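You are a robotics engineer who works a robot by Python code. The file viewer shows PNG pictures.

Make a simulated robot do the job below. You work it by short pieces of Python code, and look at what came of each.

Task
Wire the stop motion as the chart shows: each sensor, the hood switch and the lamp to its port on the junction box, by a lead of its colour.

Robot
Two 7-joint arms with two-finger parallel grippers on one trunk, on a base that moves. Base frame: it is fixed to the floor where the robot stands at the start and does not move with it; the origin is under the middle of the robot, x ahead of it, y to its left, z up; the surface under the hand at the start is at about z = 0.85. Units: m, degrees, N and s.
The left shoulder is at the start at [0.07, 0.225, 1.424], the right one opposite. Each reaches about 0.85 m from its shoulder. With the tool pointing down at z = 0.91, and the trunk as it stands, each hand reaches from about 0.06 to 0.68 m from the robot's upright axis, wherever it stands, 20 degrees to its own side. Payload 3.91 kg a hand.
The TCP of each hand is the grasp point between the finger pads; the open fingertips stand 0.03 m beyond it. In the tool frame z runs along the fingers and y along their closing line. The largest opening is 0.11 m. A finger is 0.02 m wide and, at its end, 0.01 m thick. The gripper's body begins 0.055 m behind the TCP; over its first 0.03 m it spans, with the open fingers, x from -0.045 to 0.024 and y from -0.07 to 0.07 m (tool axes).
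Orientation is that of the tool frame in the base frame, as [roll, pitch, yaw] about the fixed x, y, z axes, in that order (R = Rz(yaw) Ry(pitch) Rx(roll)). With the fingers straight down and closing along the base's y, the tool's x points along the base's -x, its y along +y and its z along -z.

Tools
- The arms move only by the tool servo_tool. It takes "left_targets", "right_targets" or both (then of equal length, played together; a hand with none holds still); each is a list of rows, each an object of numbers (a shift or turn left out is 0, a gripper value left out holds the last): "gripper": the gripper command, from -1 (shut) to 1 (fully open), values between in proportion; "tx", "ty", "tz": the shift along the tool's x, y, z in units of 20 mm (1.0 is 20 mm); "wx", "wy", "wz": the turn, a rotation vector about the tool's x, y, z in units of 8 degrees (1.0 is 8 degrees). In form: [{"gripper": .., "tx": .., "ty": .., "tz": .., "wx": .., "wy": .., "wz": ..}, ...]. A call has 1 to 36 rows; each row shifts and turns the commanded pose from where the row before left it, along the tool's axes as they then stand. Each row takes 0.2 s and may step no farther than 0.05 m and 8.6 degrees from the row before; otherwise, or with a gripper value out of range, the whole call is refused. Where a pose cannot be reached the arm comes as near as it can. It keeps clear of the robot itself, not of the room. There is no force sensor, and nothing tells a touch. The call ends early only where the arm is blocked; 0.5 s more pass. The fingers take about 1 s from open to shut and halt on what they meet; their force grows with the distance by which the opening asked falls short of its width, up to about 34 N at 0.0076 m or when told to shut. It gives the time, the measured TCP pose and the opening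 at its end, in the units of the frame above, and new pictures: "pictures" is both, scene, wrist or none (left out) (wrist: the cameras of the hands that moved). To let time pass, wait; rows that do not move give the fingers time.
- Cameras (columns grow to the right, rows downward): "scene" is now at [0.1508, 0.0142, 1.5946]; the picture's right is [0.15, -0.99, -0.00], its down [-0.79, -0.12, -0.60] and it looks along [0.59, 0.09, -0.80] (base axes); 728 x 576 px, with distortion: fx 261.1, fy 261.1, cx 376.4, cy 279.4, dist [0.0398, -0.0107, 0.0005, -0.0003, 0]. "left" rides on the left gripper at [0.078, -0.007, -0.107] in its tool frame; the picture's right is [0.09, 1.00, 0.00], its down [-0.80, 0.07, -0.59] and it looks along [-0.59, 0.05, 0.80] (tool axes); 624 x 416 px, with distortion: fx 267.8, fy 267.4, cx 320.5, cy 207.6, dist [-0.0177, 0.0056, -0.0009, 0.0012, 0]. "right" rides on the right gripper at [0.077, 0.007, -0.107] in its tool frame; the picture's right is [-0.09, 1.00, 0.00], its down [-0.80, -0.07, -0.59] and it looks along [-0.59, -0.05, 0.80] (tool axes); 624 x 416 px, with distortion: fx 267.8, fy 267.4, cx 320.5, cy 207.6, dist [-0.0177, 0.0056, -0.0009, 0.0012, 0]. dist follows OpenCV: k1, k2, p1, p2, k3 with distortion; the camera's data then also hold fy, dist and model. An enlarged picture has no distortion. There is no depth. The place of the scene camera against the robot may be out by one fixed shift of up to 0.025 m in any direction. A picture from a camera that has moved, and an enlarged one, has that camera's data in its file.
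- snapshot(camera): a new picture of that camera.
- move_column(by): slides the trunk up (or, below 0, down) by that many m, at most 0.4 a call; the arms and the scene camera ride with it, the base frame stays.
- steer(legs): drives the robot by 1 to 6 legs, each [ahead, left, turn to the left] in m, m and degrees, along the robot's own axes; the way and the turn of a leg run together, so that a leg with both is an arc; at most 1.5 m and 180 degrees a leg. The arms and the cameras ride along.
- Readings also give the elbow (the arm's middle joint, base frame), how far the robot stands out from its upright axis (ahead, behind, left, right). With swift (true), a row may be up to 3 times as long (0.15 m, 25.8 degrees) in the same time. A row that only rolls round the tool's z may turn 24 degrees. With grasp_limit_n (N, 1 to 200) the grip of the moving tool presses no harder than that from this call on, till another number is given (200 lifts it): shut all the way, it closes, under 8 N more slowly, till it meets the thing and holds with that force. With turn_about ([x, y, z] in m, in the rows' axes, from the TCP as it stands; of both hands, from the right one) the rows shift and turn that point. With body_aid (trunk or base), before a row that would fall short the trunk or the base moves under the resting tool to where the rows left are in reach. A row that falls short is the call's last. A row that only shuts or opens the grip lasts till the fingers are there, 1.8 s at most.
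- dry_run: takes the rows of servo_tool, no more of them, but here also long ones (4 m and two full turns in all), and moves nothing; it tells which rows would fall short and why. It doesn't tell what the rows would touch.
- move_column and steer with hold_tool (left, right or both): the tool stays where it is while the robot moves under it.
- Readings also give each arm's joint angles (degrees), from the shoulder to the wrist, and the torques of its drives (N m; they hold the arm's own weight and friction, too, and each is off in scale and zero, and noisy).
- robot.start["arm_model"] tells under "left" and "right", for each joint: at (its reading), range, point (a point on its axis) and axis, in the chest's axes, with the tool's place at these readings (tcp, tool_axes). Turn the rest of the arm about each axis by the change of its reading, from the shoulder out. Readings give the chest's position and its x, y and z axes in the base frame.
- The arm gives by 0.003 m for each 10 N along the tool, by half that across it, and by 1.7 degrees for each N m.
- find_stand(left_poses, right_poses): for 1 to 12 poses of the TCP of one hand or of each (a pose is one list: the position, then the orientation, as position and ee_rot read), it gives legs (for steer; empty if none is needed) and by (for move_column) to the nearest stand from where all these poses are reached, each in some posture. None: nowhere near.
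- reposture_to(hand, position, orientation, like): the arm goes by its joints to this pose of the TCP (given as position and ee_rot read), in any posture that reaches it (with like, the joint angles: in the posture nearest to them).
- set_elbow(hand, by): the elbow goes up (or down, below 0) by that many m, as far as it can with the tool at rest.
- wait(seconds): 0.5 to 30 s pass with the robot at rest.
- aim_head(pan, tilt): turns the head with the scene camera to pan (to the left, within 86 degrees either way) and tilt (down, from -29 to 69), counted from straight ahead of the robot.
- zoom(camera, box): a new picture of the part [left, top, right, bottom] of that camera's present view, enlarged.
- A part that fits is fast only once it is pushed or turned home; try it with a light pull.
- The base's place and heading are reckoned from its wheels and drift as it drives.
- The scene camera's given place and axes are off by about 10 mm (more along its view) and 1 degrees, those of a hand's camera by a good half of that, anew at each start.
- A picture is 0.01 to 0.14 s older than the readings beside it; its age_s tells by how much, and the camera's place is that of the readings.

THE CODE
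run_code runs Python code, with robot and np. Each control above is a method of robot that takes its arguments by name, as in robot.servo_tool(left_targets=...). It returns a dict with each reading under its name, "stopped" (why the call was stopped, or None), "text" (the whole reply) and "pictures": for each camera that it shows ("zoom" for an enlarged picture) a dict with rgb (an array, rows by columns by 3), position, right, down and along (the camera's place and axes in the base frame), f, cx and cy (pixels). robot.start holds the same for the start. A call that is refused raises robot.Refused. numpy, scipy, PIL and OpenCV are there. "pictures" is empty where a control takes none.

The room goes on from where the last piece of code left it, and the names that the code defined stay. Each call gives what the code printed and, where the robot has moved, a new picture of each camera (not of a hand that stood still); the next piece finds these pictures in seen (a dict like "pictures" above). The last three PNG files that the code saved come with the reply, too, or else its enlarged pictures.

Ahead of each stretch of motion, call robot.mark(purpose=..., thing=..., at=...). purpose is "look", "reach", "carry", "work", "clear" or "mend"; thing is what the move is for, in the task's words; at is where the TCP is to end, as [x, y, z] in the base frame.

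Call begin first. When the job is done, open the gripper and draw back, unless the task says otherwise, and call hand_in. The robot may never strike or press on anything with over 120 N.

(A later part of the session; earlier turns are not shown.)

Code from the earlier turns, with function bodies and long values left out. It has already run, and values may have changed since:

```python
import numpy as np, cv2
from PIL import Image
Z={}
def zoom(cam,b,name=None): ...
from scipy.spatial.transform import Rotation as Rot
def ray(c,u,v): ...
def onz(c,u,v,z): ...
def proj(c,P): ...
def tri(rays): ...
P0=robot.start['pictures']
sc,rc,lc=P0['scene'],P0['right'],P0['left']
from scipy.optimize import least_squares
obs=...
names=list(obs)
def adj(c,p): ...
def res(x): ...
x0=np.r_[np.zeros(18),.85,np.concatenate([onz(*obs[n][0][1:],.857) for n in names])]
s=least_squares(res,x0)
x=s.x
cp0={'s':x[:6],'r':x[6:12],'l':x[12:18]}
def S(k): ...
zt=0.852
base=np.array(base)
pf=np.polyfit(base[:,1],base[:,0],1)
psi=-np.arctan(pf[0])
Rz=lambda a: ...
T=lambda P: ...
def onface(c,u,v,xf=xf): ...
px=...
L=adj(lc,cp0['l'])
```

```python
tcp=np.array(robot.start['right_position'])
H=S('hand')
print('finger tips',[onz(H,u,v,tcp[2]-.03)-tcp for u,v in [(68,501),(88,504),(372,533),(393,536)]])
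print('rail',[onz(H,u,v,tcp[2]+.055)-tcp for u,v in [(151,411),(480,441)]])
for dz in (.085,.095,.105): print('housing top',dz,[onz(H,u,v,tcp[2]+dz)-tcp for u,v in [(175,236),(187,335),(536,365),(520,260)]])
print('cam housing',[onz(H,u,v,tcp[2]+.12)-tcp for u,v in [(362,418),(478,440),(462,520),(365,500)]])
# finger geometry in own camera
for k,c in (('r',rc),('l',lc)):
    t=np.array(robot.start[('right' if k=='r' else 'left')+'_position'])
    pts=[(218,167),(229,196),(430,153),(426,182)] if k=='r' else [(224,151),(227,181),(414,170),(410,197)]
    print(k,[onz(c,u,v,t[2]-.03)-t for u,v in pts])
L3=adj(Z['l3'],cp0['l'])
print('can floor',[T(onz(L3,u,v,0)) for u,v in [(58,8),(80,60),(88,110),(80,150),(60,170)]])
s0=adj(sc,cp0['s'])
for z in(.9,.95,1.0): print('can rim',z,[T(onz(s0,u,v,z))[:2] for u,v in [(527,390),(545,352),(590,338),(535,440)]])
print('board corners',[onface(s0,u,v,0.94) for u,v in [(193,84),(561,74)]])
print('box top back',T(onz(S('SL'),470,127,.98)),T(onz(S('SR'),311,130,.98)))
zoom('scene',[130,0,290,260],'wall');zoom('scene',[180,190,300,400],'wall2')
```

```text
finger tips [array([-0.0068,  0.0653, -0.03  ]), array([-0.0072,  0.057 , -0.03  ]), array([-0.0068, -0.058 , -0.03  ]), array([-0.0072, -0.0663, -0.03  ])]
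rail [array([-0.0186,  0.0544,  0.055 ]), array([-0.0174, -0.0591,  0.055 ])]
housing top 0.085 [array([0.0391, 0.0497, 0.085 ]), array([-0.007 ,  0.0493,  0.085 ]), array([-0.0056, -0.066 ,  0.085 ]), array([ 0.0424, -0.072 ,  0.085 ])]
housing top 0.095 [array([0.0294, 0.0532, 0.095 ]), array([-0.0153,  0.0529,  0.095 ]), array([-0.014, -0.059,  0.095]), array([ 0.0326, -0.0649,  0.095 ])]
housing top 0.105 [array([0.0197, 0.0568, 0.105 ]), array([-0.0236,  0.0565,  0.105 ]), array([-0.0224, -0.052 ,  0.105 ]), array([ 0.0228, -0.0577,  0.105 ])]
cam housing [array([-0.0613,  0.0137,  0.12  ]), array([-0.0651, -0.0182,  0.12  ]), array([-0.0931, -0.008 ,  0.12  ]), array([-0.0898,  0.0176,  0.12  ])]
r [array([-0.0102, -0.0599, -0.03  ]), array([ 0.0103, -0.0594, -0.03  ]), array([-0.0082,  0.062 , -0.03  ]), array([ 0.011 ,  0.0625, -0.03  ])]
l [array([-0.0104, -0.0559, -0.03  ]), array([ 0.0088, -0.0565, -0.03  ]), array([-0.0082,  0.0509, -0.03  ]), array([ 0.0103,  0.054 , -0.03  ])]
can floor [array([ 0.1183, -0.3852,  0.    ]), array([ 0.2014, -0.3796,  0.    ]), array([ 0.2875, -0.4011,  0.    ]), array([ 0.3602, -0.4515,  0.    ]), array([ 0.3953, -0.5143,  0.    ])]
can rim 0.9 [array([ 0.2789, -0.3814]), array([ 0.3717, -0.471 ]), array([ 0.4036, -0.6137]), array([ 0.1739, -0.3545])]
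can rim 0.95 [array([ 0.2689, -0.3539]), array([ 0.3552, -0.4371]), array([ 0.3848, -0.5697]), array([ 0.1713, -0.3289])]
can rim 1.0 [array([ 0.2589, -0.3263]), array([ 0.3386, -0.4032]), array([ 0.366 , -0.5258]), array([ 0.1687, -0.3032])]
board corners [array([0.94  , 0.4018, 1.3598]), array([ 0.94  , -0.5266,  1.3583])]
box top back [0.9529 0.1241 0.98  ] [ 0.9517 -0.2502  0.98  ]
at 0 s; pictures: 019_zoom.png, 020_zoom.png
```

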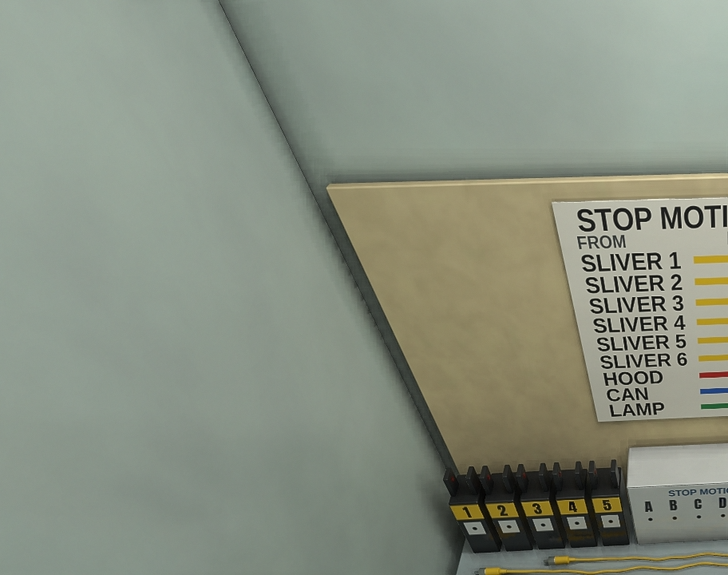

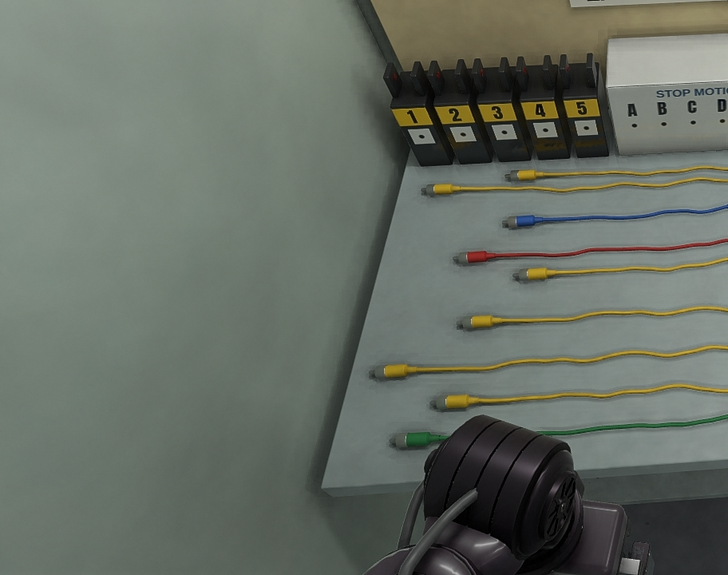

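```python
AM=robot.start['arm_model']
def fk(h,q,full=False):
    m=AM[h];R=np.eye(3);t=np.zeros(3);pts=[];axs=[]
    for i in range(7):
        a=np.array(m['axis'][i]);a=a/np.linalg.norm(a);p=np.array(m['point'][i])
        pts.append(R@p+t);axs.append(R@a)
        Ri=Rot.from_rotvec(a*np.radians(q[i]-m['at'][i])).as_matrix()
        t=R@(p-Ri@p)+t;R=R@Ri
    P=R@np.array(m['tcp'])+t;Rt=R@np.array(m['tool_axes']).T
    return (P,Rt,np.array(pts),np.array(axs)) if full else (P,Rt)
print(fk('left',[0]*7),fk('right',[0]*7))
def ik(h,P,R,q0,w=1e-3):
    m=AM[h];lo,hi=np.array(m['range']).T;q0=np.clip(q0,lo+3.1,hi-3.1)
    def f(q):
        p,r=fk(h,q);return np.r_[(p-P)*10,Rot.from_matrix(r@R.T).as_rotvec(),w*np.radians(q-q0)]
    s=least_squares(f,q0,bounds=(lo+3,hi-3),max_nfev=60)
    return s.x,np.linalg.norm(s.fun[:3])/10,np.degrees(np.linalg.norm(s.fun[3:6]))
R0=np.diag([-1.,1,-1])
def Rtool(yaw,th,roll=0):
    # plug points along yaw; fingers tilted th toward the plug's tip; roll about plug axis
    return Rz(np.radians(yaw))@Rot.from_euler('x',roll,degrees=True).as_matrix()@Rot.from_euler('y',-th,degrees=True).as_matrix()@R0
print(Rtool(0,25))
poses={'left':[('1L',[.80,.25,.858],90),('2L',[.795,.365,.858],90),('7L',[.531,.373,.858],90),('9L',[.448,.333,.858],90),('5L',[.653,.224,.858],90),('s1',[.835,.382,.91],0),('s5',[.835,.161,.91],0),('E',[.835,-.064,.91],0),('K',[.835,-.224,.91],0)],
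'right':[('1R',[.80,-.41,.858],-90),('5R',[.666,-.44,.858],-90),('9R',[.44,-.333,.858],-90),('7R',[.532,-.29,.858],-90),('LAMP',[.835,-.494,.91],0),('6',[.835,-.298,.91],0),('F',[.835,-.104,.91],0),('A',[.835,.096,.91],0)]}
qn=np.array([30,15,0,70,0,-80,0.])
import time;t0=time.time()
for bx,by,cz,th in [(.2,-.06,1.3,25),(.2,-.06,1.22,25),(.22,-.06,1.25,25),(.2,-.06,1.25,30)]:
    print('stand',bx,by,cz,th)
    for h in poses:
        for n,p,yaw in poses[h]:
            R=Rtool(yaw,th);P=np.array(p)-R[:,2]*.023-[bx,by,cz]
            q0=qn.copy();q0[6]=0
            q,e,er=ik(h,P,R,q0)
            print(h,n,q.round(0),round(e,4),round(er,1),'elbow',(fk(h,q,True)[2][3]+[bx,by,cz]).round(2))
print(time.time()-t0)
```

```text
(array([ 0.0685,  0.2251, -0.8497]), array([[-1.    , -0.0001,  0.0025],
       [-0.0001,  1.    , -0.0003],
       [-0.0025, -0.0003, -1.    ]])) (array([ 0.0685, -0.2249, -0.8495]), array([[-1.    ,  0.0001,  0.0023],
       [ 0.0001,  1.    , -0.0002],
       [-0.0023, -0.0002, -1.    ]]))
[[-0.9063  0.      0.4226]
 [ 0.      1.      0.    ]
 [-0.4226  0.     -0.9063]]
stand 0.2 -0.06 1.3 25
left 1L [ 38.  10. -32.  53.  48. -93.  60.] 0.0 0.0 elbow [0.46 0.21 1.08]
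left 2L [ 36.  16. -17.  52.  43. -86.  52.] 0.0 0.0 elbow [0.45 0.24 1.08]
left 7L [-22.  33.  -4. 115.  43. -96.  62.] 0.0 0.0 elbow [0.19 0.33 1.06]
left 9L [-41.  40.  -8. 129.  47. -93.  74.] 0.0 0.0 elbow [0.13 0.36 1.11]
left 5L [  14.   29.  -38.   97.   36. -108.   86.] 0.0 0.0 elbow [0.35 0.3  1.04]
left s1 [ 31.   8.  31.  70. -18. -79. -14.] 0.0 0.0 elbow [0.43 0.21 1.05]
left s5 [ 21.   1.  -1.  84.  -4. -80.   5.] 0.0 0.0 elbow [0.39 0.17 1.03]
left E [ 34.  -3. -33.  69. -12. -79.  45.] 0.0 0.0 elbow [0.45 0.14 1.06]
left K [ 55. -20. -52.  35. -27. -63.  79.] 0.0035 3.8 elbow [0.5  0.05 1.15]
right 1R [ 37.  12. -27.  53.  46. -91.  58.] 0.0 0.0 elbow [ 0.46 -0.34  1.08]
right 5R [  10.   30.  -24.   93.   41. -102.   68.] 0.0 0.0 elbow [ 0.33 -0.43  1.04]
right 9R [ -18.   52.  -43.  132.   30. -104.  117.] 0.0 0.0 elbow [ 0.22 -0.51  1.11]
right 7R [   1.   37.  -46.  118.   26. -112.  112.] 0.0 0.0 elbow [ 0.29 -0.46  1.05]
right LAMP [ 30.   7.  30.  71. -17. -79. -14.] 0.0 0.0 elbow [ 0.43 -0.33  1.05]
right 6 [ 21.   2.   3.  84. -10. -80.   8.] 0.0 0.0 elbow [ 0.39 -0.29  1.03]
right F [ 29.  -2. -27.  75.  -0. -80.  28.] 0.0 0.0 elbow [ 0.43 -0.27  1.05]
right A [ 55. -20. -50.  35. -27. -64.  78.] 0.002 2.2 elbow [ 0.5  -0.17  1.15]
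stand 0.2 -0.06 1.22 25
left 1L [  40.   18.  -35.   68.   36. -108.   71.] 0.0 0.0 elbow [0.46 0.25 1.01]
left 2L [  37.   24.  -22.   66.   37. -101.   58.] 0.0 0.0 elbow [0.45 0.28 1.01]
left 7L [ -23.   30.    9.  126.   21. -108.   73.] 0.0 0.0 elbow [0.18 0.32 0.98]
left 9L [ -32.   -1.   29.  141.  -39. -104.  103.] 0.0 0.0 elbow [0.12 0.17 0.96]
left 5L [   6.   23.  -17.  112.   -0. -112.  104.] 0.0032 6.1 elbow [0.32 0.28 0.95]
left s1 [ 35.   6.  31.  78. -12. -90. -19.] 0.0 0.0 elbow [0.45 0.21 0.99]
left s5 [ 26.   0.  -1.  91.   1. -92.   0.] 0.0 0.0 elbow [0.41 0.17 0.96]
left E [ 36.  -7. -32.  76.  12. -90.  21.] 0.0 0.0 elbow [0.46 0.12 0.99]
left K [ 60. -20. -45.  41. -41. -72.  87.] 0.0023 3.2 elbow [0.51 0.05 1.09]
right 1R [  39.   20.  -31.   68.   37. -106.   66.] 0.0 0.0 elbow [ 0.46 -0.38  1.01]
right 5R [   9.   29.  -12.  104.   15. -112.   83.] 0.0 0.0 elbow [ 0.33 -0.43  0.96]
right 9R [ -28.   43.  -22.  141.   10. -112.  119.] 0.0212 0.6 elbow [ 0.18 -0.48  1.01]
right 7R [ -13.   31.  -23.  134.   -0. -112.  119.] 0.0049 9.7 elbow [ 0.23 -0.43  0.96]
right LAMP [ 35.   6.  30.  79. -12. -90. -19.] 0.0 0.0 elbow [ 0.45 -0.32  0.99]
right 6 [ 26.   0.   2.  91.   1. -92.  -3.] 0.0 0.0 elbow [ 0.41 -0.29  0.96]
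right F [ 33.  -4. -27.  82.   9. -91.  18.] 0.0 0.0 elbow [ 0.44 -0.26  0.98]
right A [ 60. -20. -43.  41. -41. -74.  85.] 0.0012 1.7 elbow [ 0.51 -0.17  1.09]
stand 0.22 -0.06 1.25 25
left 1L [  35.   19.  -35.   71.   39. -106.   71.] 0.0 0.0 elbow [0.47 0.25 1.03]
left 2L [ 32.  24. -21.  68.  40. -99.  57.] 0.0 0.0 elbow [0.45 0.28 1.02]
left 7L [ -29.   26.   11.  126.   16. -101.   77.] 0.0 0.0 elbow [0.18 0.3  1.01]
left 9L [-48.  18.  17. 140.  -6. -95.  98.] 0.0 0.0 elbow [0.09 0.26 1.05]
left 5L [   4.   24.  -19.  110.    0. -112.  107.] 0.0012 2.2 elbow [0.32 0.28 0.98]
left s1 [ 31.   4.  33.  81. -14. -88. -20.] 0.0 0.0 elbow [0.45 0.2  1.  ]
left s5 [ 20.   0.  -1.  94.   0. -89.   0.] 0.0 0.0 elbow [0.41 0.17 0.98]
left E [ 32.  -5. -35.  79.  13. -88.  22.] 0.0 0.0 elbow [0.46 0.13 1.01]
left K [ 55. -20. -46.  44. -36. -75.  84.] 0.0007 0.9 elbow [0.52 0.05 1.1 ]
right 1R [  34.   21.  -30.   70.   39. -104.   66.] 0.0 0.0 elbow [ 0.46 -0.38  1.03]
right 5R [   5.   33.  -18.  104.   30. -109.   76.] 0.0 0.0 elbow [ 0.33 -0.44  1.  ]
right 9R [   8.   65.  -74.  141.   52. -112.  114.] 0.0022 0.1 elbow [ 0.31 -0.55  1.11]
right 7R [ -14.   32.  -27.  131.   -0. -112.  123.] 0.0027 5.3 elbow [ 0.24 -0.44  0.99]
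right LAMP [ 30.   4.  33.  82. -13. -88. -19.] 0.0 0.0 elbow [ 0.45 -0.32  1.  ]
right 6 [ 20.  -0.   2.  94.  -1. -89.  -1.] 0.0 0.0 elbow [ 0.41 -0.28  0.98]
right F [ 28.  -2. -29.  85.  11. -89.  18.] 0.0 0.0 elbow [ 0.44 -0.26  0.99]
right A [ 49. -20. -43.  50. -17. -80.  64.] 0.0 0.0 elbow [ 0.51 -0.17  1.08]
stand 0.2 -0.06 1.25 30
left 1L [  41.   17.  -41.   62.   41. -104.   71.] 0.0 0.0 elbow [0.47 0.24 1.04]
left 2L [ 37.  23. -27.  62.  38. -96.  61.] 0.0 0.0 elbow [0.45 0.27 1.04]
left 7L [ -24.   41.   -3.  123.   32. -103.   77.] 0.0 0.0 elbow [0.19 0.36 1.03]
left 9L [-45.  34.   8. 137.   2. -99. 105.] 0.0 0.0 elbow [0.1  0.33 1.06]
left 5L [  10.   26.  -25.  106.    0. -112.  111.] 0.0017 3.1 elbow [0.33 0.29 0.98]
left s1 [ 31.   4.  35.  79. -18. -82. -17.] 0.0 0.0 elbow [0.44 0.2  1.  ]
left s5 [ 20.   0.  -1.  92.  -1. -82.   1.] 0.0 0.0 elbow [0.39 0.17 0.98]
left E [ 32.  -4. -36.  78.  11. -82.  25.] 0.0 0.0 elbow [0.44 0.13 1.01]
left K [ 54. -20. -49.  44. -20. -73.  71.] 0.0 0.0 elbow [0.5  0.05 1.1 ]
right 1R [  39.   19.  -37.   62.   41. -101.   67.] 0.0 0.0 elbow [ 0.46 -0.37  1.04]
right 5R [  12.   36.  -26.  100.   29. -109.   81.] 0.0 0.0 elbow [ 0.34 -0.45  1.01]
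right 9R [ -27.   44.  -25.  139.   -0. -112.  132.] 0.0009 1.8 elbow [ 0.18 -0.49  1.05]
right 7R [  -8.   34.  -32.  128.   -0. -112.  126.] 0.0041 8.3 elbow [ 0.25 -0.45  1.  ]
right LAMP [ 31.   3.  34.  80. -17. -82. -17.] 0.0 0.0 elbow [ 0.43 -0.31  1.  ]
right 6 [ 20.  -0.   3.  92.  -2. -82.  -0.] 0.0 0.0 elbow [ 0.39 -0.28  0.98]
right F [ 28.  -1. -30.  83.  13. -82.  18.] 0.0 0.0 elbow [ 0.43 -0.27  1.  ]
right A [ 49. -20. -47.  48.  -3. -76.  53.] 0.0 0.0 elbow [ 0.48 -0.17  1.08]
12.132460594177246
at 0 s; pictures: none, as the robot has not moved
```

```python
goal=Rz(psi)@np.array([.21,-.055,0]);cur=np.array([0.0021,-0.0007,0]);dth=psi-np.radians(.1)
d=Rz(-dth/2-np.radians(.1))@(goal-cur)/np.sinc(dth/2/np.pi)
print(goal,d,np.degrees(dth))
robot.mark(purpose='reach',thing='the leads on the table',at=[0.62,0.36,1.0])
r=robot.steer(legs=[[float(d[0]),float(d[1]),float(np.degrees(dth))]])
print(r['text'])
```

```text
[ 0.2167 -0.0131  0.    ] [ 0.2127 -0.0335  0.    ] 11.11666337044273
time_s: 2.4
left_position: [0.4205, 0.2173, 0.999]
left_ee_rot: [179.9, -0.2, -169.1]
left_gripper_width: 0.11
left_joint angles: [-40.2, 10.2, -11.4, 135.2, 4.3, -93.9, 10.9]
left_joint torques: [-1.27, 0.71, 0.53, 8.91, -0.02, 0.05, 0.01]
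left_elbow: [0.058, 0.2352, 1.1831]
right_position: [0.6555, -0.0633, 1.1842]
right_ee_rot: [179.9, -0.4, -169.0]
right_gripper_width: 0.1096
right_joint angles: [103.9, 38.8, -101.5, 113.9, -83.2, 8.9, 164.5]
right_joint torques: [14.0, -0.53, 7.95, -0.01, -0.2, 0.01, 0.1]
right_elbow: [0.5925, -0.3428, 1.4792]
trunk travel left (down, up): [-0.919, 0.021]
robot x, y, heading: [0.2147, -0.014, 10.7]
stands out: [0.471, 0.265, 0.334, 0.467]
chest position: [0.2187, -0.0102, 1.4244]
chest axes: [[0.9817, 0.1905, -0.0036], [-0.1905, 0.9817, 0.0003], [0.0036, 0.0004, 1.0]]
head pan, tilt: [8.5, 53.2]
at 2 s; pictures: scene, right, left
```

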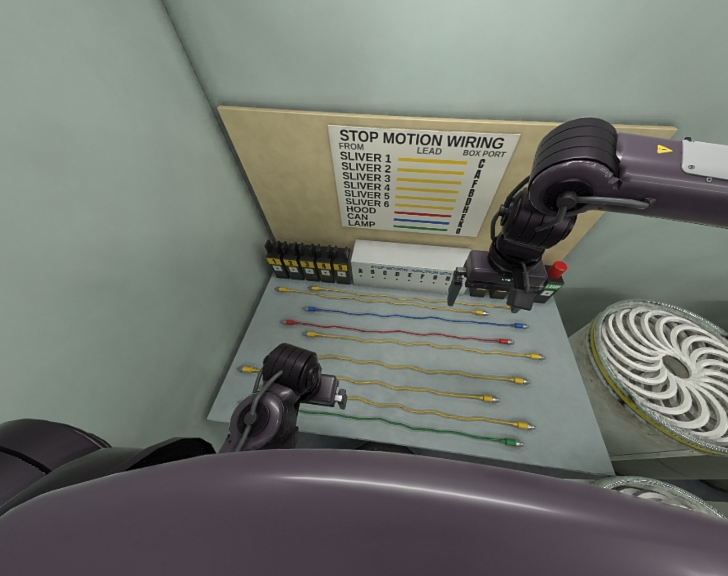

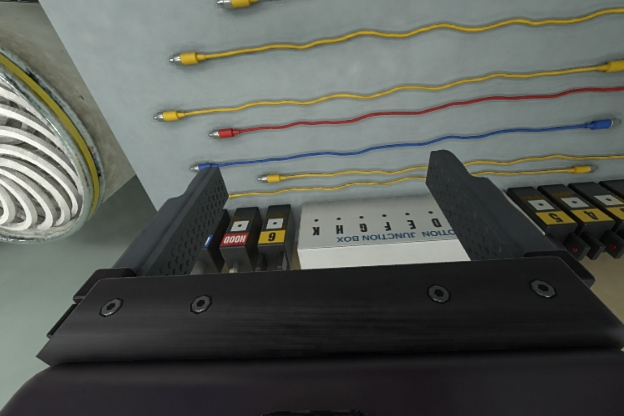

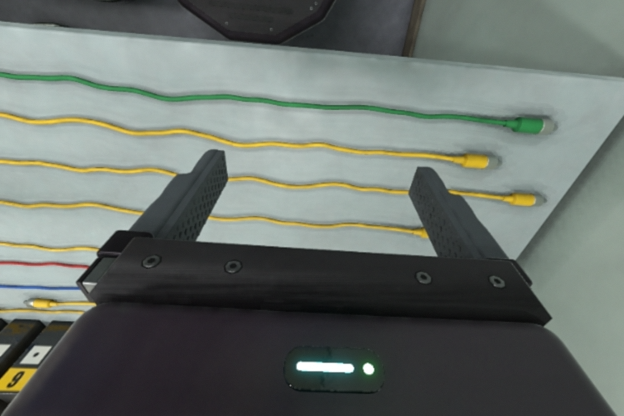

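```python
def eul(e): return Rot.from_euler('xyz',e,degrees=True).as_matrix()
def camR(c): return np.array([c['right'],c['down'],c['along']]).T
def rel(r,h,c):
    R=eul(r[h+'_ee_rot']);return R.T@(np.array(c['position'])-r[h+'_position']),(R.T@camR(c)).T.ravel()
for h in('left','right'):
    print(h,*rel(robot.start,h,P0[h]));print(h,*rel(r,h,seen[h]))
    s2=robot.snapshot(camera=h);print(h,*rel(r,h,s2['pictures'][h]),s2.keys())
print({k:v for k,v in seen['scene'].items() if k!='rgb'})
print({k:v for k,v in r['pictures']['scene'].items() if k!='rgb'})
print(repr(seen['left']['position'].tolist()),r['left_position'])
rs=r
d=robot.dry_run(left_targets=[{'tx':-5,'tz':-3}]);print(d)
```

```text
left [ 0.0769 -0.0086 -0.1057] [ 0.0889  0.996   0.0016 -0.8001  0.0723 -0.5956 -0.5934  0.0517  0.8034]
left [ 0.076  -0.0077 -0.1072] [ 0.0884  0.9961  0.0005 -0.8004  0.0714 -0.5952 -0.5929  0.0522  0.8035]
left [ 0.076  -0.0077 -0.1072] [ 0.0884  0.9961  0.0005 -0.8004  0.0714 -0.5952 -0.5929  0.0522  0.8035] dict_keys(['stopped', 'text', 'taken', 'pictures'])
right [ 0.0782  0.0063 -0.1095] [-0.0905  0.9959 -0.0008 -0.8007 -0.0733 -0.5946 -0.5921 -0.0532  0.804 ]
right [ 0.0775  0.0056 -0.1081] [-0.0882  0.9961  0.0018 -0.7997 -0.0698 -0.5963 -0.5938 -0.054   0.8027]
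right [ 0.0775  0.0056 -0.1081] [-0.0882  0.9961  0.0018 -0.7997 -0.0698 -0.5963 -0.5938 -0.054   0.8027] dict_keys(['stopped', 'text', 'taken', 'pictures'])
{'position': array([0.361 , 0.031 , 1.5944]), 'right': array([ 0.333 , -0.9429, -0.0009]), 'down': array([-0.7569, -0.2668, -0.5966]), 'along': array([ 0.5623,  0.1993, -0.8026]), 'f': 261.1, 'cx': 376.4, 'cy': 279.4, 'fy': 261.1, 'dist': array([ 0.0398, -0.0107,  0.0005, -0.0003,  0.    ]), 'model': 'radial', 'age_s': 0.049}
{'position': array([0.361 , 0.031 , 1.5944]), 'right': array([ 0.333 , -0.9429, -0.0009]), 'down': array([-0.7569, -0.2668, -0.5966]), 'along': array([ 0.5623,  0.1993, -0.8026]), 'f': 261.1, 'cx': 376.4, 'cy': 279.4, 'fy': 261.1, 'dist': array([ 0.0398, -0.0107,  0.0005, -0.0003,  0.    ]), 'model': 'radial', 'age_s': 0.049}
[0.3477, 0.1952, 1.1065] [0.4205, 0.2173, 0.999]
{'stopped': None, 'text': "left hand would fall short: row 1 (row 1: the arm would meet the robot's body; short by 0.107 m and 0.0 degrees; another posture of the arm reaches the last pose; with body_aid the robot looks for a place from which the rows are in reach)", 'left hand would fall short': "row 1 (row 1: the arm would meet the robot's body; short by 0.107 m and 0.0 degrees; another posture of the arm reaches the last pose; with body_aid the robot looks for a place from which the rows are in reach)", 'pictures': {}}
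at 2 s; pictures: scene
```

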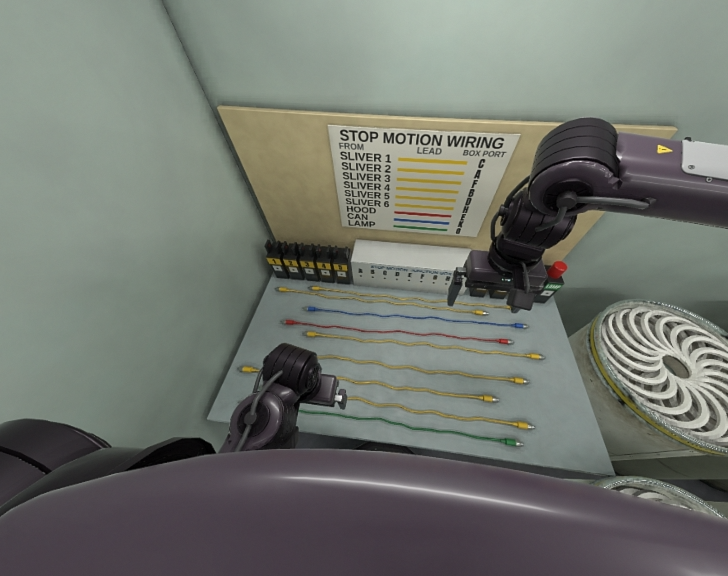

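```python
zoom('right',[235,195,339,264],'a1');zoom('left',[455,105,575,215],'a2');zoom('right',[310,195,450,250],'a3')
for t in ([{'tx':-5}],[{'tx':-5},{'tx':-5,'tz':-3}],[{'tx':-10,'tz':-2,'wy':0}],[{'tz':-2}]):
    print(t,robot.dry_run(left_targets=t)['text'])
```

```text
[{'tx': -5}] left hand would fall short: row 1 (row 1: the arm would meet the robot's body; short by 0.062 m and 0.0 degrees; another posture of the arm reaches the last pose; with body_aid the robot looks for a place from which the rows are in reach)
[{'tx': -5}, {'tx': -5, 'tz': -3}] left hand would fall short: row 1, 2 (row 1: the arm would meet the robot's body; short by 0.062 m and 0.0 degrees; another posture of the arm reaches the last pose; with body_aid the robot looks for a place from which the rows are in reach)
[{'tx': -10, 'tz': -2, 'wy': 0}] left hand would fall short: row 1 (row 1: the arm would meet the robot's body; short by 0.191 m and 0.0 degrees; another posture of the arm reaches the last pose; with body_aid the robot looks for a place from which the rows are in reach)
[{'tz': -2}] left hand would fall short: row 1 (row 1: the arm would meet the robot's body; short by 0.028 m and 0.0 degrees; another posture of the arm reaches the last pose; with body_aid the robot looks for a place from which the rows are in reach)
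at 2 s; pictures: scene, 027_zoom.png, 028_zoom.png, 029_zoom.png
```

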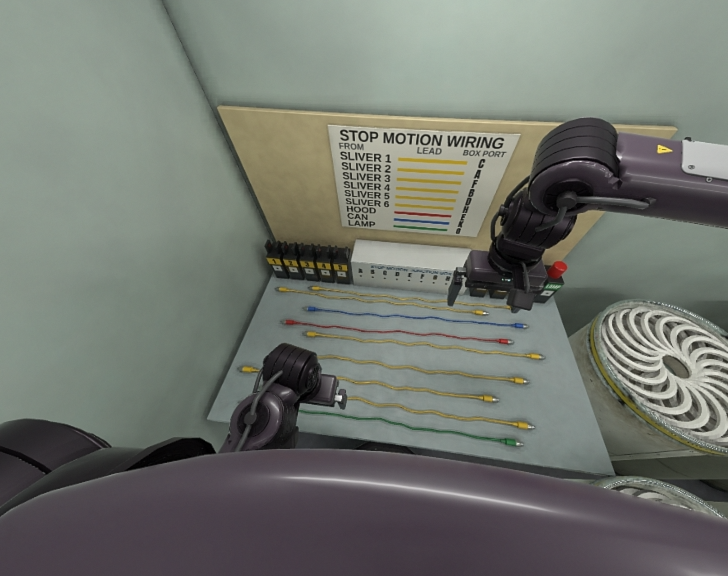

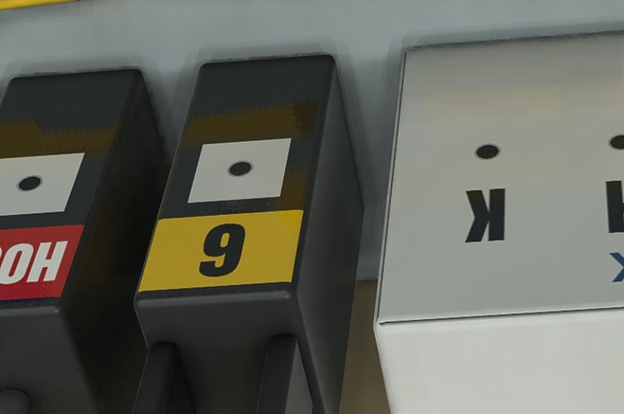

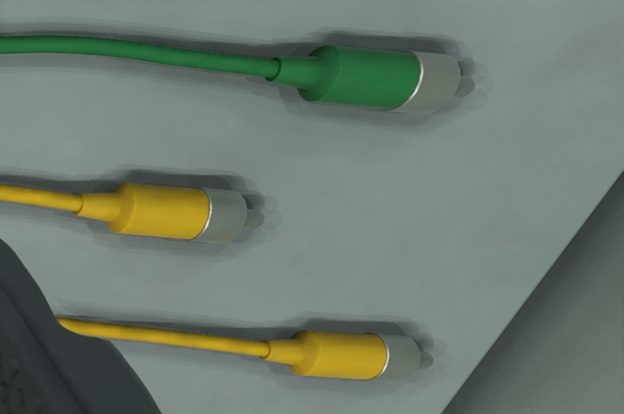

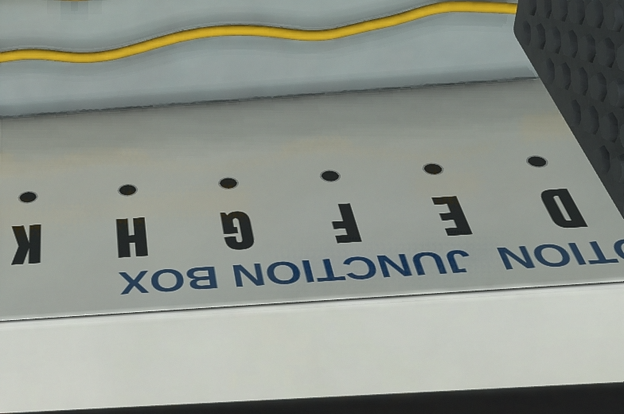

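```python
RT=Rz(psi)
def toB(p): return RT@np.array(p)
def pose_list(p,R): return [float(v) for v in toB(p)]+[float(v) for v in Rot.from_matrix(RT@R).as_euler('xyz',degrees=True)]
def tcp_of(plug,R,e=.023): return np.array(plug)-R[:,2]*e
for h in poses:
    for n,p,yaw in poses[h]:
        R=Rtool(yaw,22);o=robot.find_stand(**{h+'_poses':[pose_list(tcp_of(p,R),R)]})
        print(h,n,o['text'])
def row(p0,R0_,p1,R1,g=None):
    t=R0_.T@(np.array(p1)-p0)/.02;w=np.degrees(Rot.from_matrix(R0_.T@R1).as_rotvec())/8
    d=dict(tx=float(t[0]),ty=float(t[1]),tz=float(t[2]),wx=float(w[0]),wy=float(w[1]),wz=float(w[2]))
    if g is not None: d['gripper']=float(g)
    return d
cur={h:(T(rs[h+'_position']),RT.T@eul(rs[h+'_ee_rot'])) for h in('left','right')}
print(cur)
for p,R in [([.62,.25,1.1],Rtool(0,22)),([.62,.3,1.1],Rtool(0,22)),([.62,.3,1.05],Rtool(30,22)),([.7,.3,1.1],Rtool(45,22))]:
    print(p,robot.dry_run(left_targets=[row(*cur['left'],p,R)])['text'])
for p,R in [([.66,-.33,1.1],Rtool(0,22)),([.7,-.3,1.1],Rtool(-45,22))]:
    print(p,robot.dry_run(right_targets=[row(*cur['right'],p,R)])['text'])
```

```text
left 1L legs: [[0.075, 0.0, 0.0]]
by: -0.1
left 2L legs: [[0.075, 0.0, 0.0]]
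by: -0.1
left 7L legs: []
by: 0.0
left 9L legs: []
by: 0.0
left 5L legs: []
by: 0.0
left s1 legs: [[0.075, 0.075, 0.0]]
by: 0.0
left s5 legs: []
by: -0.1
left E legs: [[0.075, 0.0, 0.0]]
by: -0.1
left K legs: [[0.225, -0.075, 0.0]]
by: 0.0
right 1R legs: [[0.075, 0.0, 0.0]]
by: -0.1
right 5R legs: []
by: -0.1
right 9R legs: []
by: 0.0
right 7R legs: []
by: 0.0
right LAMP legs: [[0.075, 0.0, 0.0]]
by: -0.1
right 6 legs: []
by: -0.1
right F legs: []
by: -0.2
right A legs: [[0.075, 0.075, 0.0]]
by: -0.2
{'left': (array([0.4547, 0.1314, 0.999 ]), array([[-1.    ,  0.0055, -0.0035],
       [ 0.0055,  1.    ,  0.0018],
       [ 0.0035,  0.0017, -1.    ]])), 'right': (array([ 0.6307, -0.1896,  1.1842]), array([[-1.    ,  0.0038, -0.007 ],
       [ 0.0038,  1.    ,  0.0018],
       [ 0.007 ,  0.0017, -1.    ]]))}
[0.62, 0.25, 1.1] left hand would fall short: row 1 (row 1: the arm would meet the robot's body; short by 0.157 m and 15.0 degrees; another posture of the arm reaches the last pose; with body_aid the robot looks for a place from which the rows are in reach)
[0.62, 0.3, 1.1] left hand would fall short: row 1 (row 1: the arm would meet the robot's body; short by 0.182 m and 16.0 degrees; another posture of the arm reaches the last pose; with body_aid the robot looks for a place from which the rows are in reach)
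[0.62, 0.3, 1.05] every row is in reach
[0.7, 0.3, 1.1] every row is in reach
[0.66, -0.33, 1.1] every row is in reach
[0.7, -0.3, 1.1] right hand would fall short: row 1 (row 1: joint 5, 7 at its end (1 is at the shoulder); short by 0.111 m and 36.0 degrees; another posture of the arm reaches the last pose; with body_aid the robot looks for a place from which the rows are in reach)
at 2 s; pictures: scene
```

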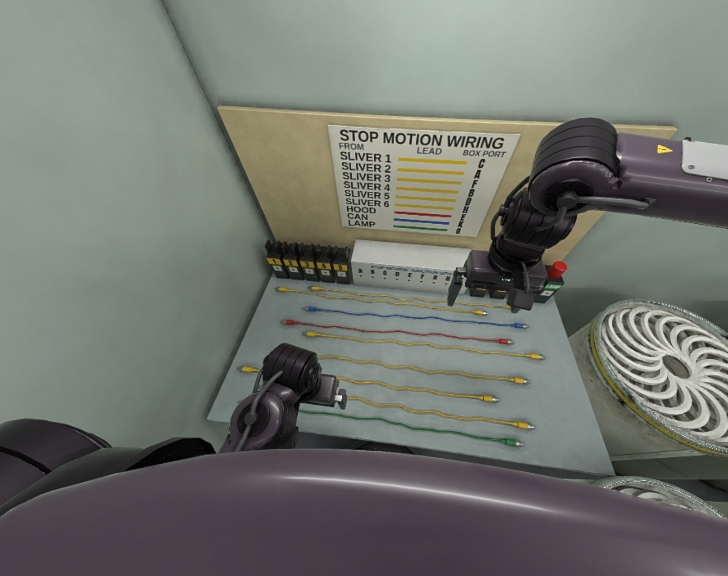

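```python
SOCK={k:onface(S(p),u,v) for k,(p,u,v) in px.items()}
def tcam(c):
    d=dict(c);d['position']=T(c['position'])
    for k in['right','down','along']: d[k]=T(c[k])
    return d
MOUNT={'left':np.zeros(6),'right':np.zeros(6),'scene':np.zeros(6)}   # correction in camera axes
def setpose(c,p,R):
    d=dict(c);d['position']=np.array(p);d['right'],d['down'],d['along']=R.T;return d
def orth(R): return Rot.from_matrix(R).as_matrix()
def corr(c,m):
    R=orth(camR(c));return setpose(c,np.array(c['position'])+R@m[:3],R@Rot.from_rotvec(m[3:]).as_matrix())
def circ(P,r,n=24):
    a=np.linspace(0,2*np.pi,n,endpoint=False);return np.array(P)+np.stack([0*a,r*np.cos(a),r*np.sin(a)],1)
def zbox(cam,u,v,w):
    W,Hh=(728,576) if cam=='scene' else (624,416);h=w*Hh/W
    l=min(max(u-w/2,0),W-w);t=min(max(v-h/2,0),Hh-h)
    return robot.zoom(camera=cam,box=[float(l),float(t),float(l+w),float(t+h)])['pictures']['zoom']
def find_hole(z,zc,P,gate):
    g=cv2.GaussianBlur(z['rgb'].astype(np.float32).mean(2),(0,0),.8)
    e=proj(zc,circ(P,.0035));A=cv2.contourArea(e.astype(np.float32));c0=proj(zc,P)[0]
    sc_=z['f']/np.linalg.norm(P-zc['position']);best=None
    loc=cv2.dilate(g,np.ones((int(sc_*.01)|1,)*2,np.uint8))
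    n,lab,st,cen=cv2.connectedComponentsWithStats((g<.5*loc).astype(np.uint8))
    for i in range(1,n):
        if not .55*A<st[i,4]<1.6*A: continue
        dd=np.linalg.norm(cen[i]-c0)/sc_
        if dd>gate: continue
        cn=max(cv2.findContours((lab==i).astype(np.uint8),cv2.RETR_EXTERNAL,cv2.CHAIN_APPROX_NONE)[0],key=len)
        if len(cn)<12 or st[i,0]<3 or st[i,1]<3 or st[i,0]+st[i,2]>g.shape[1]-3 or st[i,1]+st[i,3]>g.shape[0]-3: continue
        el=cv2.fitEllipse(cn);pe=cv2.fitEllipse(e.astype(np.float32))
        q=cn[:,0]-np.array(el[0]);a=np.radians(el[2]);q=q@np.array([[np.cos(a),-np.sin(a)],[np.sin(a),np.cos(a)]])/(np.array(el[1])/2)
        dev=np.abs(np.linalg.norm(q,axis=1)-1).max()*min(el[1])/2
        if dev>max(1.3,.06*min(el[1])) or abs(np.log((el[1][0]/el[1][1])/(pe[1][0]/pe[1][1])))>.25: continue
        m=cv2.dilate((lab==i).astype(np.uint8),np.ones((7,7),np.uint8))>0;ring=(cv2.dilate(m.astype(np.uint8),np.ones((5,5),np.uint8))>0)&~m
        hi=np.median(g[ring]);lo=np.median(g[lab==i]);w=np.clip(((hi-g)/(hi-lo)-.35)/.4,0,1)*m
        yy,xx=np.mgrid[:g.shape[0],:g.shape[1]];c=np.array([(w*xx).sum(),(w*yy).sum()])/w.sum()
        if best is None or dd<best[0]: best=(dd,c,.0035*np.sqrt(w.sum()/A))
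    return best
SHOTS=[]
def shoot(cam,rd,gate=.012,keys=None,log=True,verbose=True):
    c=tcam(robot.snapshot(camera=cam)['pictures'][cam]);cc=corr(c,MOUNT[cam]);o={};zs=[]
    W,Hh=(728,576) if cam=='scene' else (624,416)
    for k,P in SOCK.items():
        if keys and k not in keys: continue
        d=P-cc['position']
        if d@cc['along']<.45*np.linalg.norm(d) or d[0]<.25*np.linalg.norm(d): continue
        u,v=proj(cc,P)[0]
        if not(8<u<W-8 and 8<v<(440 if cam=='scene' else 285)): continue
        z=None;mg=(gate+.006)/(d@cc['along'])
        for zz in zs:
            uu,vv=proj(setpose(zz,cc['position'],camR(cc)),P)[0];m=mg*zz['f']
            if m<uu<zz['rgb'].shape[1]-m and m<vv<zz['rgb'].shape[0]-m: z=zz
        if z is None: z=zbox(cam,u,v,max(W/6,3.2*mg*c['f']));zs.append(z)
        b=find_hole(z,setpose(z,cc['position'],camR(cc)),P,gate)
        if b is not None:
            o[k]=np.array([(b[1][0]-z['cx'])/z['f'],(b[1][1]-z['cy'])/z['f']])
            if verbose: print(k,'off %.1f r %.2f'%(b[0]*1e3,b[2]*1e3),end='; ')
    s=dict(cam=cam,p=c['position'],R=orth(camR(c)),obs=o,pic=c)
    if cam!='scene': s['tp']=T(rd[cam+'_position']);s['tR']=RT.T@eul(rd[cam+'_ee_rot'])
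    if log: SHOTS.append(s)
    if verbose: print()
    return s
Rs=camR(sc);MOUNT['scene']=np.r_[Rs.T@cp0['s'][:3],Rs.T@cp0['s'][3:]]
t0=time.time()
shoot('right',rs,.018);shoot('scene',rs,.018);shoot('left',rs,.018);print(time.time()-t0)
Image.fromarray(seen['right']['rgb']).save('tmp.png')
```

```text
D off 10.9 r 3.49; E off 9.7 r 3.51; F off 7.6 r 3.50; G off 7.2 r 3.48; H off 6.3 r 3.49; K off 5.8 r 3.48; 6 off 3.9 r 3.50; HOOD off 4.0 r 3.46; 
1 off 4.2 r 3.40; 2 off 3.8 r 3.39; 3 off 3.7 r 3.38; 4 off 3.4 r 3.39; 5 off 3.3 r 3.41; A off 2.9 r 3.39; B off 2.8 r 3.36; C off 2.2 r 3.38; D off 2.4 r 3.37; E off 2.5 r 3.38; F off 2.0 r 3.39; G off 2.4 r 3.38; H off 1.6 r 3.36; LAMP off 0.9 r 3.38; 

17.434027194976807
at 2 s; pictures: tmp.png
```

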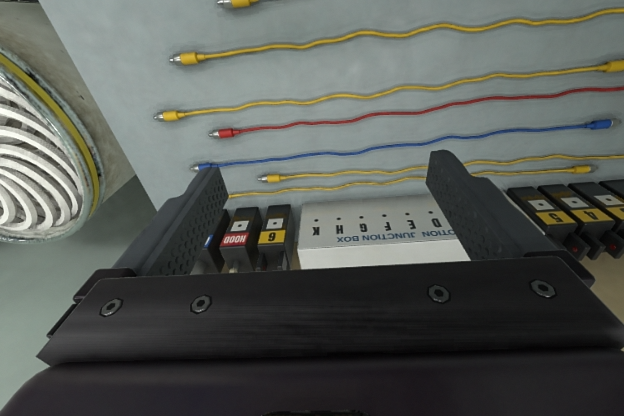

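```python
from scipy.interpolate import PchipInterpolator
from scipy.spatial.transform import Slerp
CMD={h:(T(rs[h+'_position']),orth(RT.T@eul(rs[h+'_ee_rot']))) for h in('left','right')}
GR={'left':1.,'right':1.}
def gw(w): return float(np.clip(w/.11*2-1,-1,1))
def curve(h,wps):
    ps=np.array([CMD[h][0]]+[w[0] for w in wps],float);Rs_=[CMD[h][1]]+[w[1] for w in wps]
    gs=[GR[h]]
    for w in wps: gs.append(w[2] if len(w)>2 and w[2] is not None else gs[-1])
    return ps,Rot.from_matrix(np.array(Rs_)),np.array(gs)
def plan(paths,v=.035,w=7.,nmin=2):
    cs={h:curve(h,p) for h,p in paths.items()}
    seg=np.max([np.maximum(np.linalg.norm(np.diff(c[0],axis=0),axis=1)/v,np.degrees((c[1][:-1].inv()*c[1][1:]).magnitude())/w) for c in cs.values()],0)
    s=np.r_[0,np.cumsum(np.maximum(seg,.3))];n=max(nmin,int(np.ceil(s[-1]))+1)
    while True:
        wt=np.ones(n)
        if n>=4: wt[0]=.55;wt[-1]=.4;wt[-2]=.8
        u=np.minimum(np.cumsum(wt)/wt.sum()*s[-1],s[-1]);out={};end={};ok=True
        for h,(ps,Rs_,gs) in cs.items():
            P=PchipInterpolator(s,ps)(u);Rm=Slerp(s,Rs_)(u).as_matrix();G=np.interp(u,s,gs)
            p,R=CMD[h];rows=[]
            for a,b,g in zip(P,Rm,G):
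                rows.append(row(p,R,a,b,g));p,R=a,b;x=rows[-1]
                if np.linalg.norm([x['tx'],x['ty'],x['tz']])>2.45 or np.linalg.norm([x['wx'],x['wy'],x['wz']])>1.06: ok=False
            out[h+'_targets']=rows;end[h]=(p,R,G[-1])
        if ok: return out,end
        n+=1
def dry(paths,**k):
    o,e=plan(paths,**k);return len(list(o.values())[0]),robot.dry_run(**o)['text']
def show(r):
    for h in('left','right'):
        p=T(r[h+'_position']);R=RT.T@eul(r[h+'_ee_rot'])
        print(h,p,'err mm',((p-CMD[h][0])*1e3).round(1),'deg',np.degrees(Rot.from_matrix(R@CMD[h][1].T).as_rotvec()).round(1),'w',r[h+'_gripper_width'],'q',r[h+'_joint angles'],'elb',T(r[h+'_elbow']).round(2))
    print('t',r['time_s'],'chest',T(r['chest position']),'stopped',r['stopped'])
def go(paths,v=.035,w=7.,nmin=2,quiet=False,**kw):
    global RD
    o,e=plan(paths,v,w,nmin);t=robot.dry_run(**o)['text']
    if 'every row is in reach' not in t or 'fall short' in t: raise RuntimeError(t)
    RD=robot.servo_tool(**o,**kw)
    for h in e: CMD[h]=e[h][:2];GR[h]=e[h][2]
    if not quiet or RD['stopped']: show(RD)
    if RD['stopped']: raise RuntimeError('stopped: '+str(RD['stopped']))
    return RD
def mark(purpose,thing,p): robot.mark(purpose=purpose,thing=thing,at=[float(v) for v in toB(p)])
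pr,Rr=np.array([.68,-.33,1.15]),Rtool(-25,22)
ch=T(rs['chest position'])
q,e,er=ik('right',pr-ch,Rr,np.array([30,22,-10,70,20,-80,30.]));print(q,e,er,fk('right',q,True)[2][3]+ch)
pl,Rl=np.array([.68,.29,1.15]),Rtool(25,22)
print(dry({'left':[(pl,Rl)]}))
print(dry({'left':[([.55,.24,1.03],Rtool(25,10)),(pl,Rl)]}))
print(dry({'left':[([.58,.27,1.04],Rtool(30,12)),(pl,Rl)]}))
```

```text
[   5.9823   24.1245  -13.6921  122.3969   35.4712 -108.4569    8.6804] 7.140550947402062e-07 9.212854981755009e-05 [ 0.3277 -0.3956  1.1527]
(10, "left hand would fall short: row 2, 3, 4, 5, 6, 7, 8, 9, 10 (row 2: the arm would meet the robot's body; short by 0.012 m and 1.0 degrees; another posture of the arm reaches the last pose; with body_aid the robot looks for a place from which the rows are in reach)")
(11, "left hand would fall short: row 7, 8, 9, 10, 11 (row 7: the arm would meet the robot's body; short by 0.021 m and 1.0 degrees; another posture of the arm reaches the last pose; with body_aid the robot looks for a place from which the rows are in reach)")
(11, "left hand would fall short: row 8, 10, 11 (row 8: the arm would meet the robot's body; short by 0.021 m and 2.0 degrees; another posture of the arm reaches the last pose; with body_aid the robot looks for a place from which the rows are in reach)")
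at 2 s; pictures: scene
```

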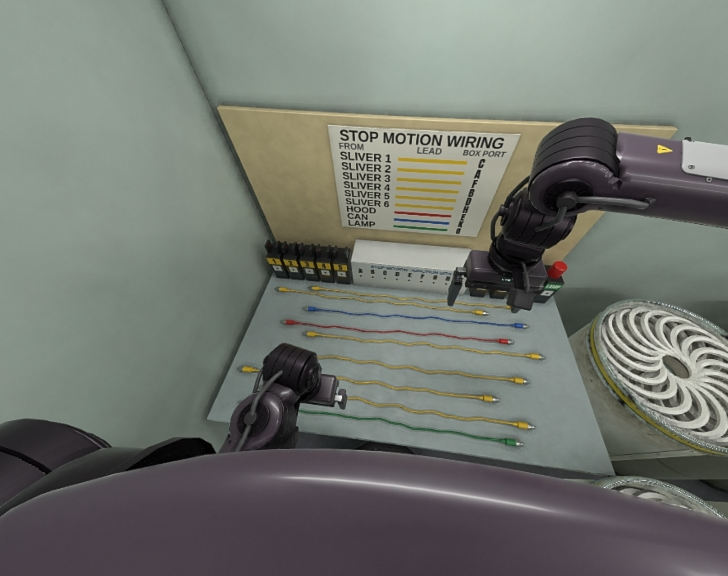

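```python
def chestT(r): return T(r['chest position']),orth(RT.T@np.array(r['chest axes']).T)
def emu(h,paths,r,**k):
    o,e=plan(paths,**k);p,R=CMD[h];q=np.array(r[h+'_joint angles'],float);c,Rc=chestT(r);out=[]
    for x in o[h+'_targets']:
        p=p+R@np.array([x['tx'],x['ty'],x['tz']])*.02;R=R@Rot.from_rotvec(np.radians(8)*np.array([x['wx'],x['wy'],x['wz']])).as_matrix()
        q,e1,e2=ik(h,Rc.T@(p-c),Rc.T@R,q);out.append((q.round(0),(Rc@fk(h,q,True)[2][3]+c).round(3),round(e1,4)))
    return out
for x_ in emu('left',{'left':[([.55,.24,1.03],Rtool(25,10)),(pl,Rl)]},rs): print(*x_)
for p,R in [([.68,.29,1.03],Rtool(25,22)),([.68,.29,1.03],Rtool(40,22)),([.68,.32,1.03],Rtool(40,22)),([.68,.29,1.15],Rtool(45,22)),([.68,.33,1.15],Rtool(45,22)),([.7,.3,1.1],Rtool(45,22)),([.7,.3,1.13],Rtool(40,22))]:
    print(p,dry({'left':[(p,R)]}))
```

```text
[-39.   8.  -8. 134.   5. -94.   9.] [0.108 0.21  1.181] 0.0
[-36.   4.  -2. 133.   7. -93.   6.] [0.118 0.192 1.172] 0.0
[-33.   1.   3. 132.   9. -94.   5.] [0.134 0.181 1.162] 0.0
[-28.   1.   6. 131.  11. -95.   6.] [0.154 0.18  1.152] 0.0
[-24.   2.   7. 129.  12. -96.   8.] [0.175 0.186 1.143] 0.0
[-20.   3.   9. 128.  12. -97.   7.] [0.197 0.189 1.136] 0.0
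[-15.   4.  10. 126.  11. -98.   6.] [0.222 0.195 1.13 ] 0.0
[ -10.    5.   11.  125.   11. -100.    6.] [0.249 0.203 1.127] 0.0
[  -4.    7.   11.  124.   11. -102.    6.] [0.278 0.213 1.127] 0.0
[   1.    9.   10.  122.   10. -104.    7.] [0.303 0.221 1.129] 0.0
[   3.   10.    9.  122.   10. -105.    7.] [0.316 0.225 1.131] 0.0
[0.68, 0.29, 1.03] (9, 'every row is in reach')
[0.68, 0.29, 1.03] (9, 'every row is in reach')
[0.68, 0.32, 1.03] (10, 'every row is in reach')
[0.68, 0.29, 1.15] (10, 'every row is in reach')
[0.68, 0.33, 1.15] (11, "left hand would fall short: row 3, 4, 5, 6, 7 (row 3: the arm would meet the robot's body; short by 0.021 m and 3.0 degrees; another posture of the arm reaches the last pose; with body_aid the robot looks for a place from which the rows are in reach)")
[0.7, 0.3, 1.1] (10, 'every row is in reach')
[0.7, 0.3, 1.13] (11, "left hand would fall short: row 4, 5 (row 4: the arm would meet the robot's body; short by 0.02 m and 3.0 degrees; another posture of the arm reaches the last pose; with body_aid the robot looks for a place from which the rows are in reach)")
at 2 s; pictures: scene
```

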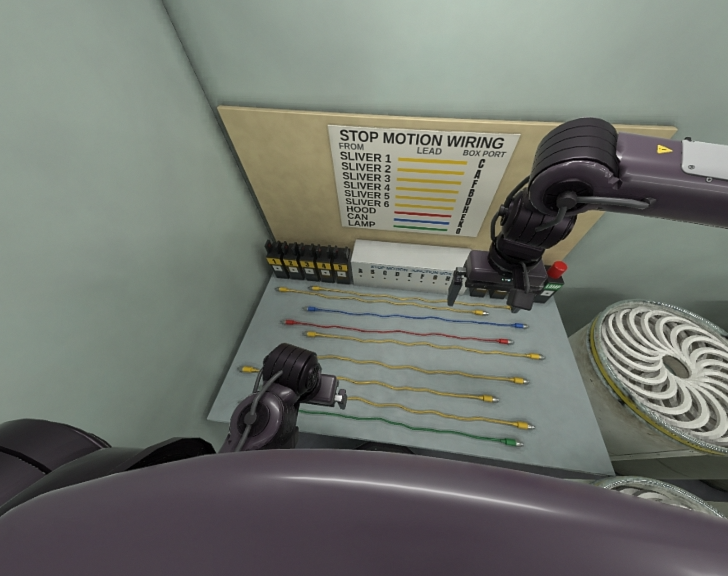

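```python
pl,Rl=np.array([.68,.29,1.15]),Rtool(45,22)
mark('reach','yellow lead, left plug',pl)
go({'left':[(pl,Rl)]})
mark('reach','yellow lead, right plug',pr)
pq=pose_list(pr,Rr)
RD=robot.reposture_to(hand='right',position=pq[:3],orientation=pq[3:],like=[float(v) for v in q])
CMD['right']=(pr,Rr);show(RD)
for c in('left','right','scene'): shoot(c,RD,.018)
for i in range(3): robot.snapshot(camera=['left','right','scene'][i])
```

```text
left [0.6775 0.2902 1.1493] err mm [-2.5  0.2 -0.7] deg [-0.  0. -0.] w 0.11 q [4.7, 8.9, 11.4, 120.7, -13.7, -109.1, 46.5] elb [0.32 0.22 1.13]
right [ 0.6313 -0.1897  1.1839] err mm [ 0.6 -0.1 -0.3] deg [-0.1 -0.3 -0.2] w 0.1096 q [104.0, 39.0, -101.4, 114.3, -83.2, 8.7, 164.8] elb [ 0.51 -0.45  1.48]
t 6.3 chest [ 0.2128 -0.0522  1.4255] stopped None
Traceback (most recent call last):
  File "code18", line 6, in <module>
    RD=robot.reposture_to(hand='right',position=pq[:3],orientation=pq[3:],like=[float(v) for v in q])
Refused: it found no way there; nothing moved
at 6 s; pictures: scene, left
```

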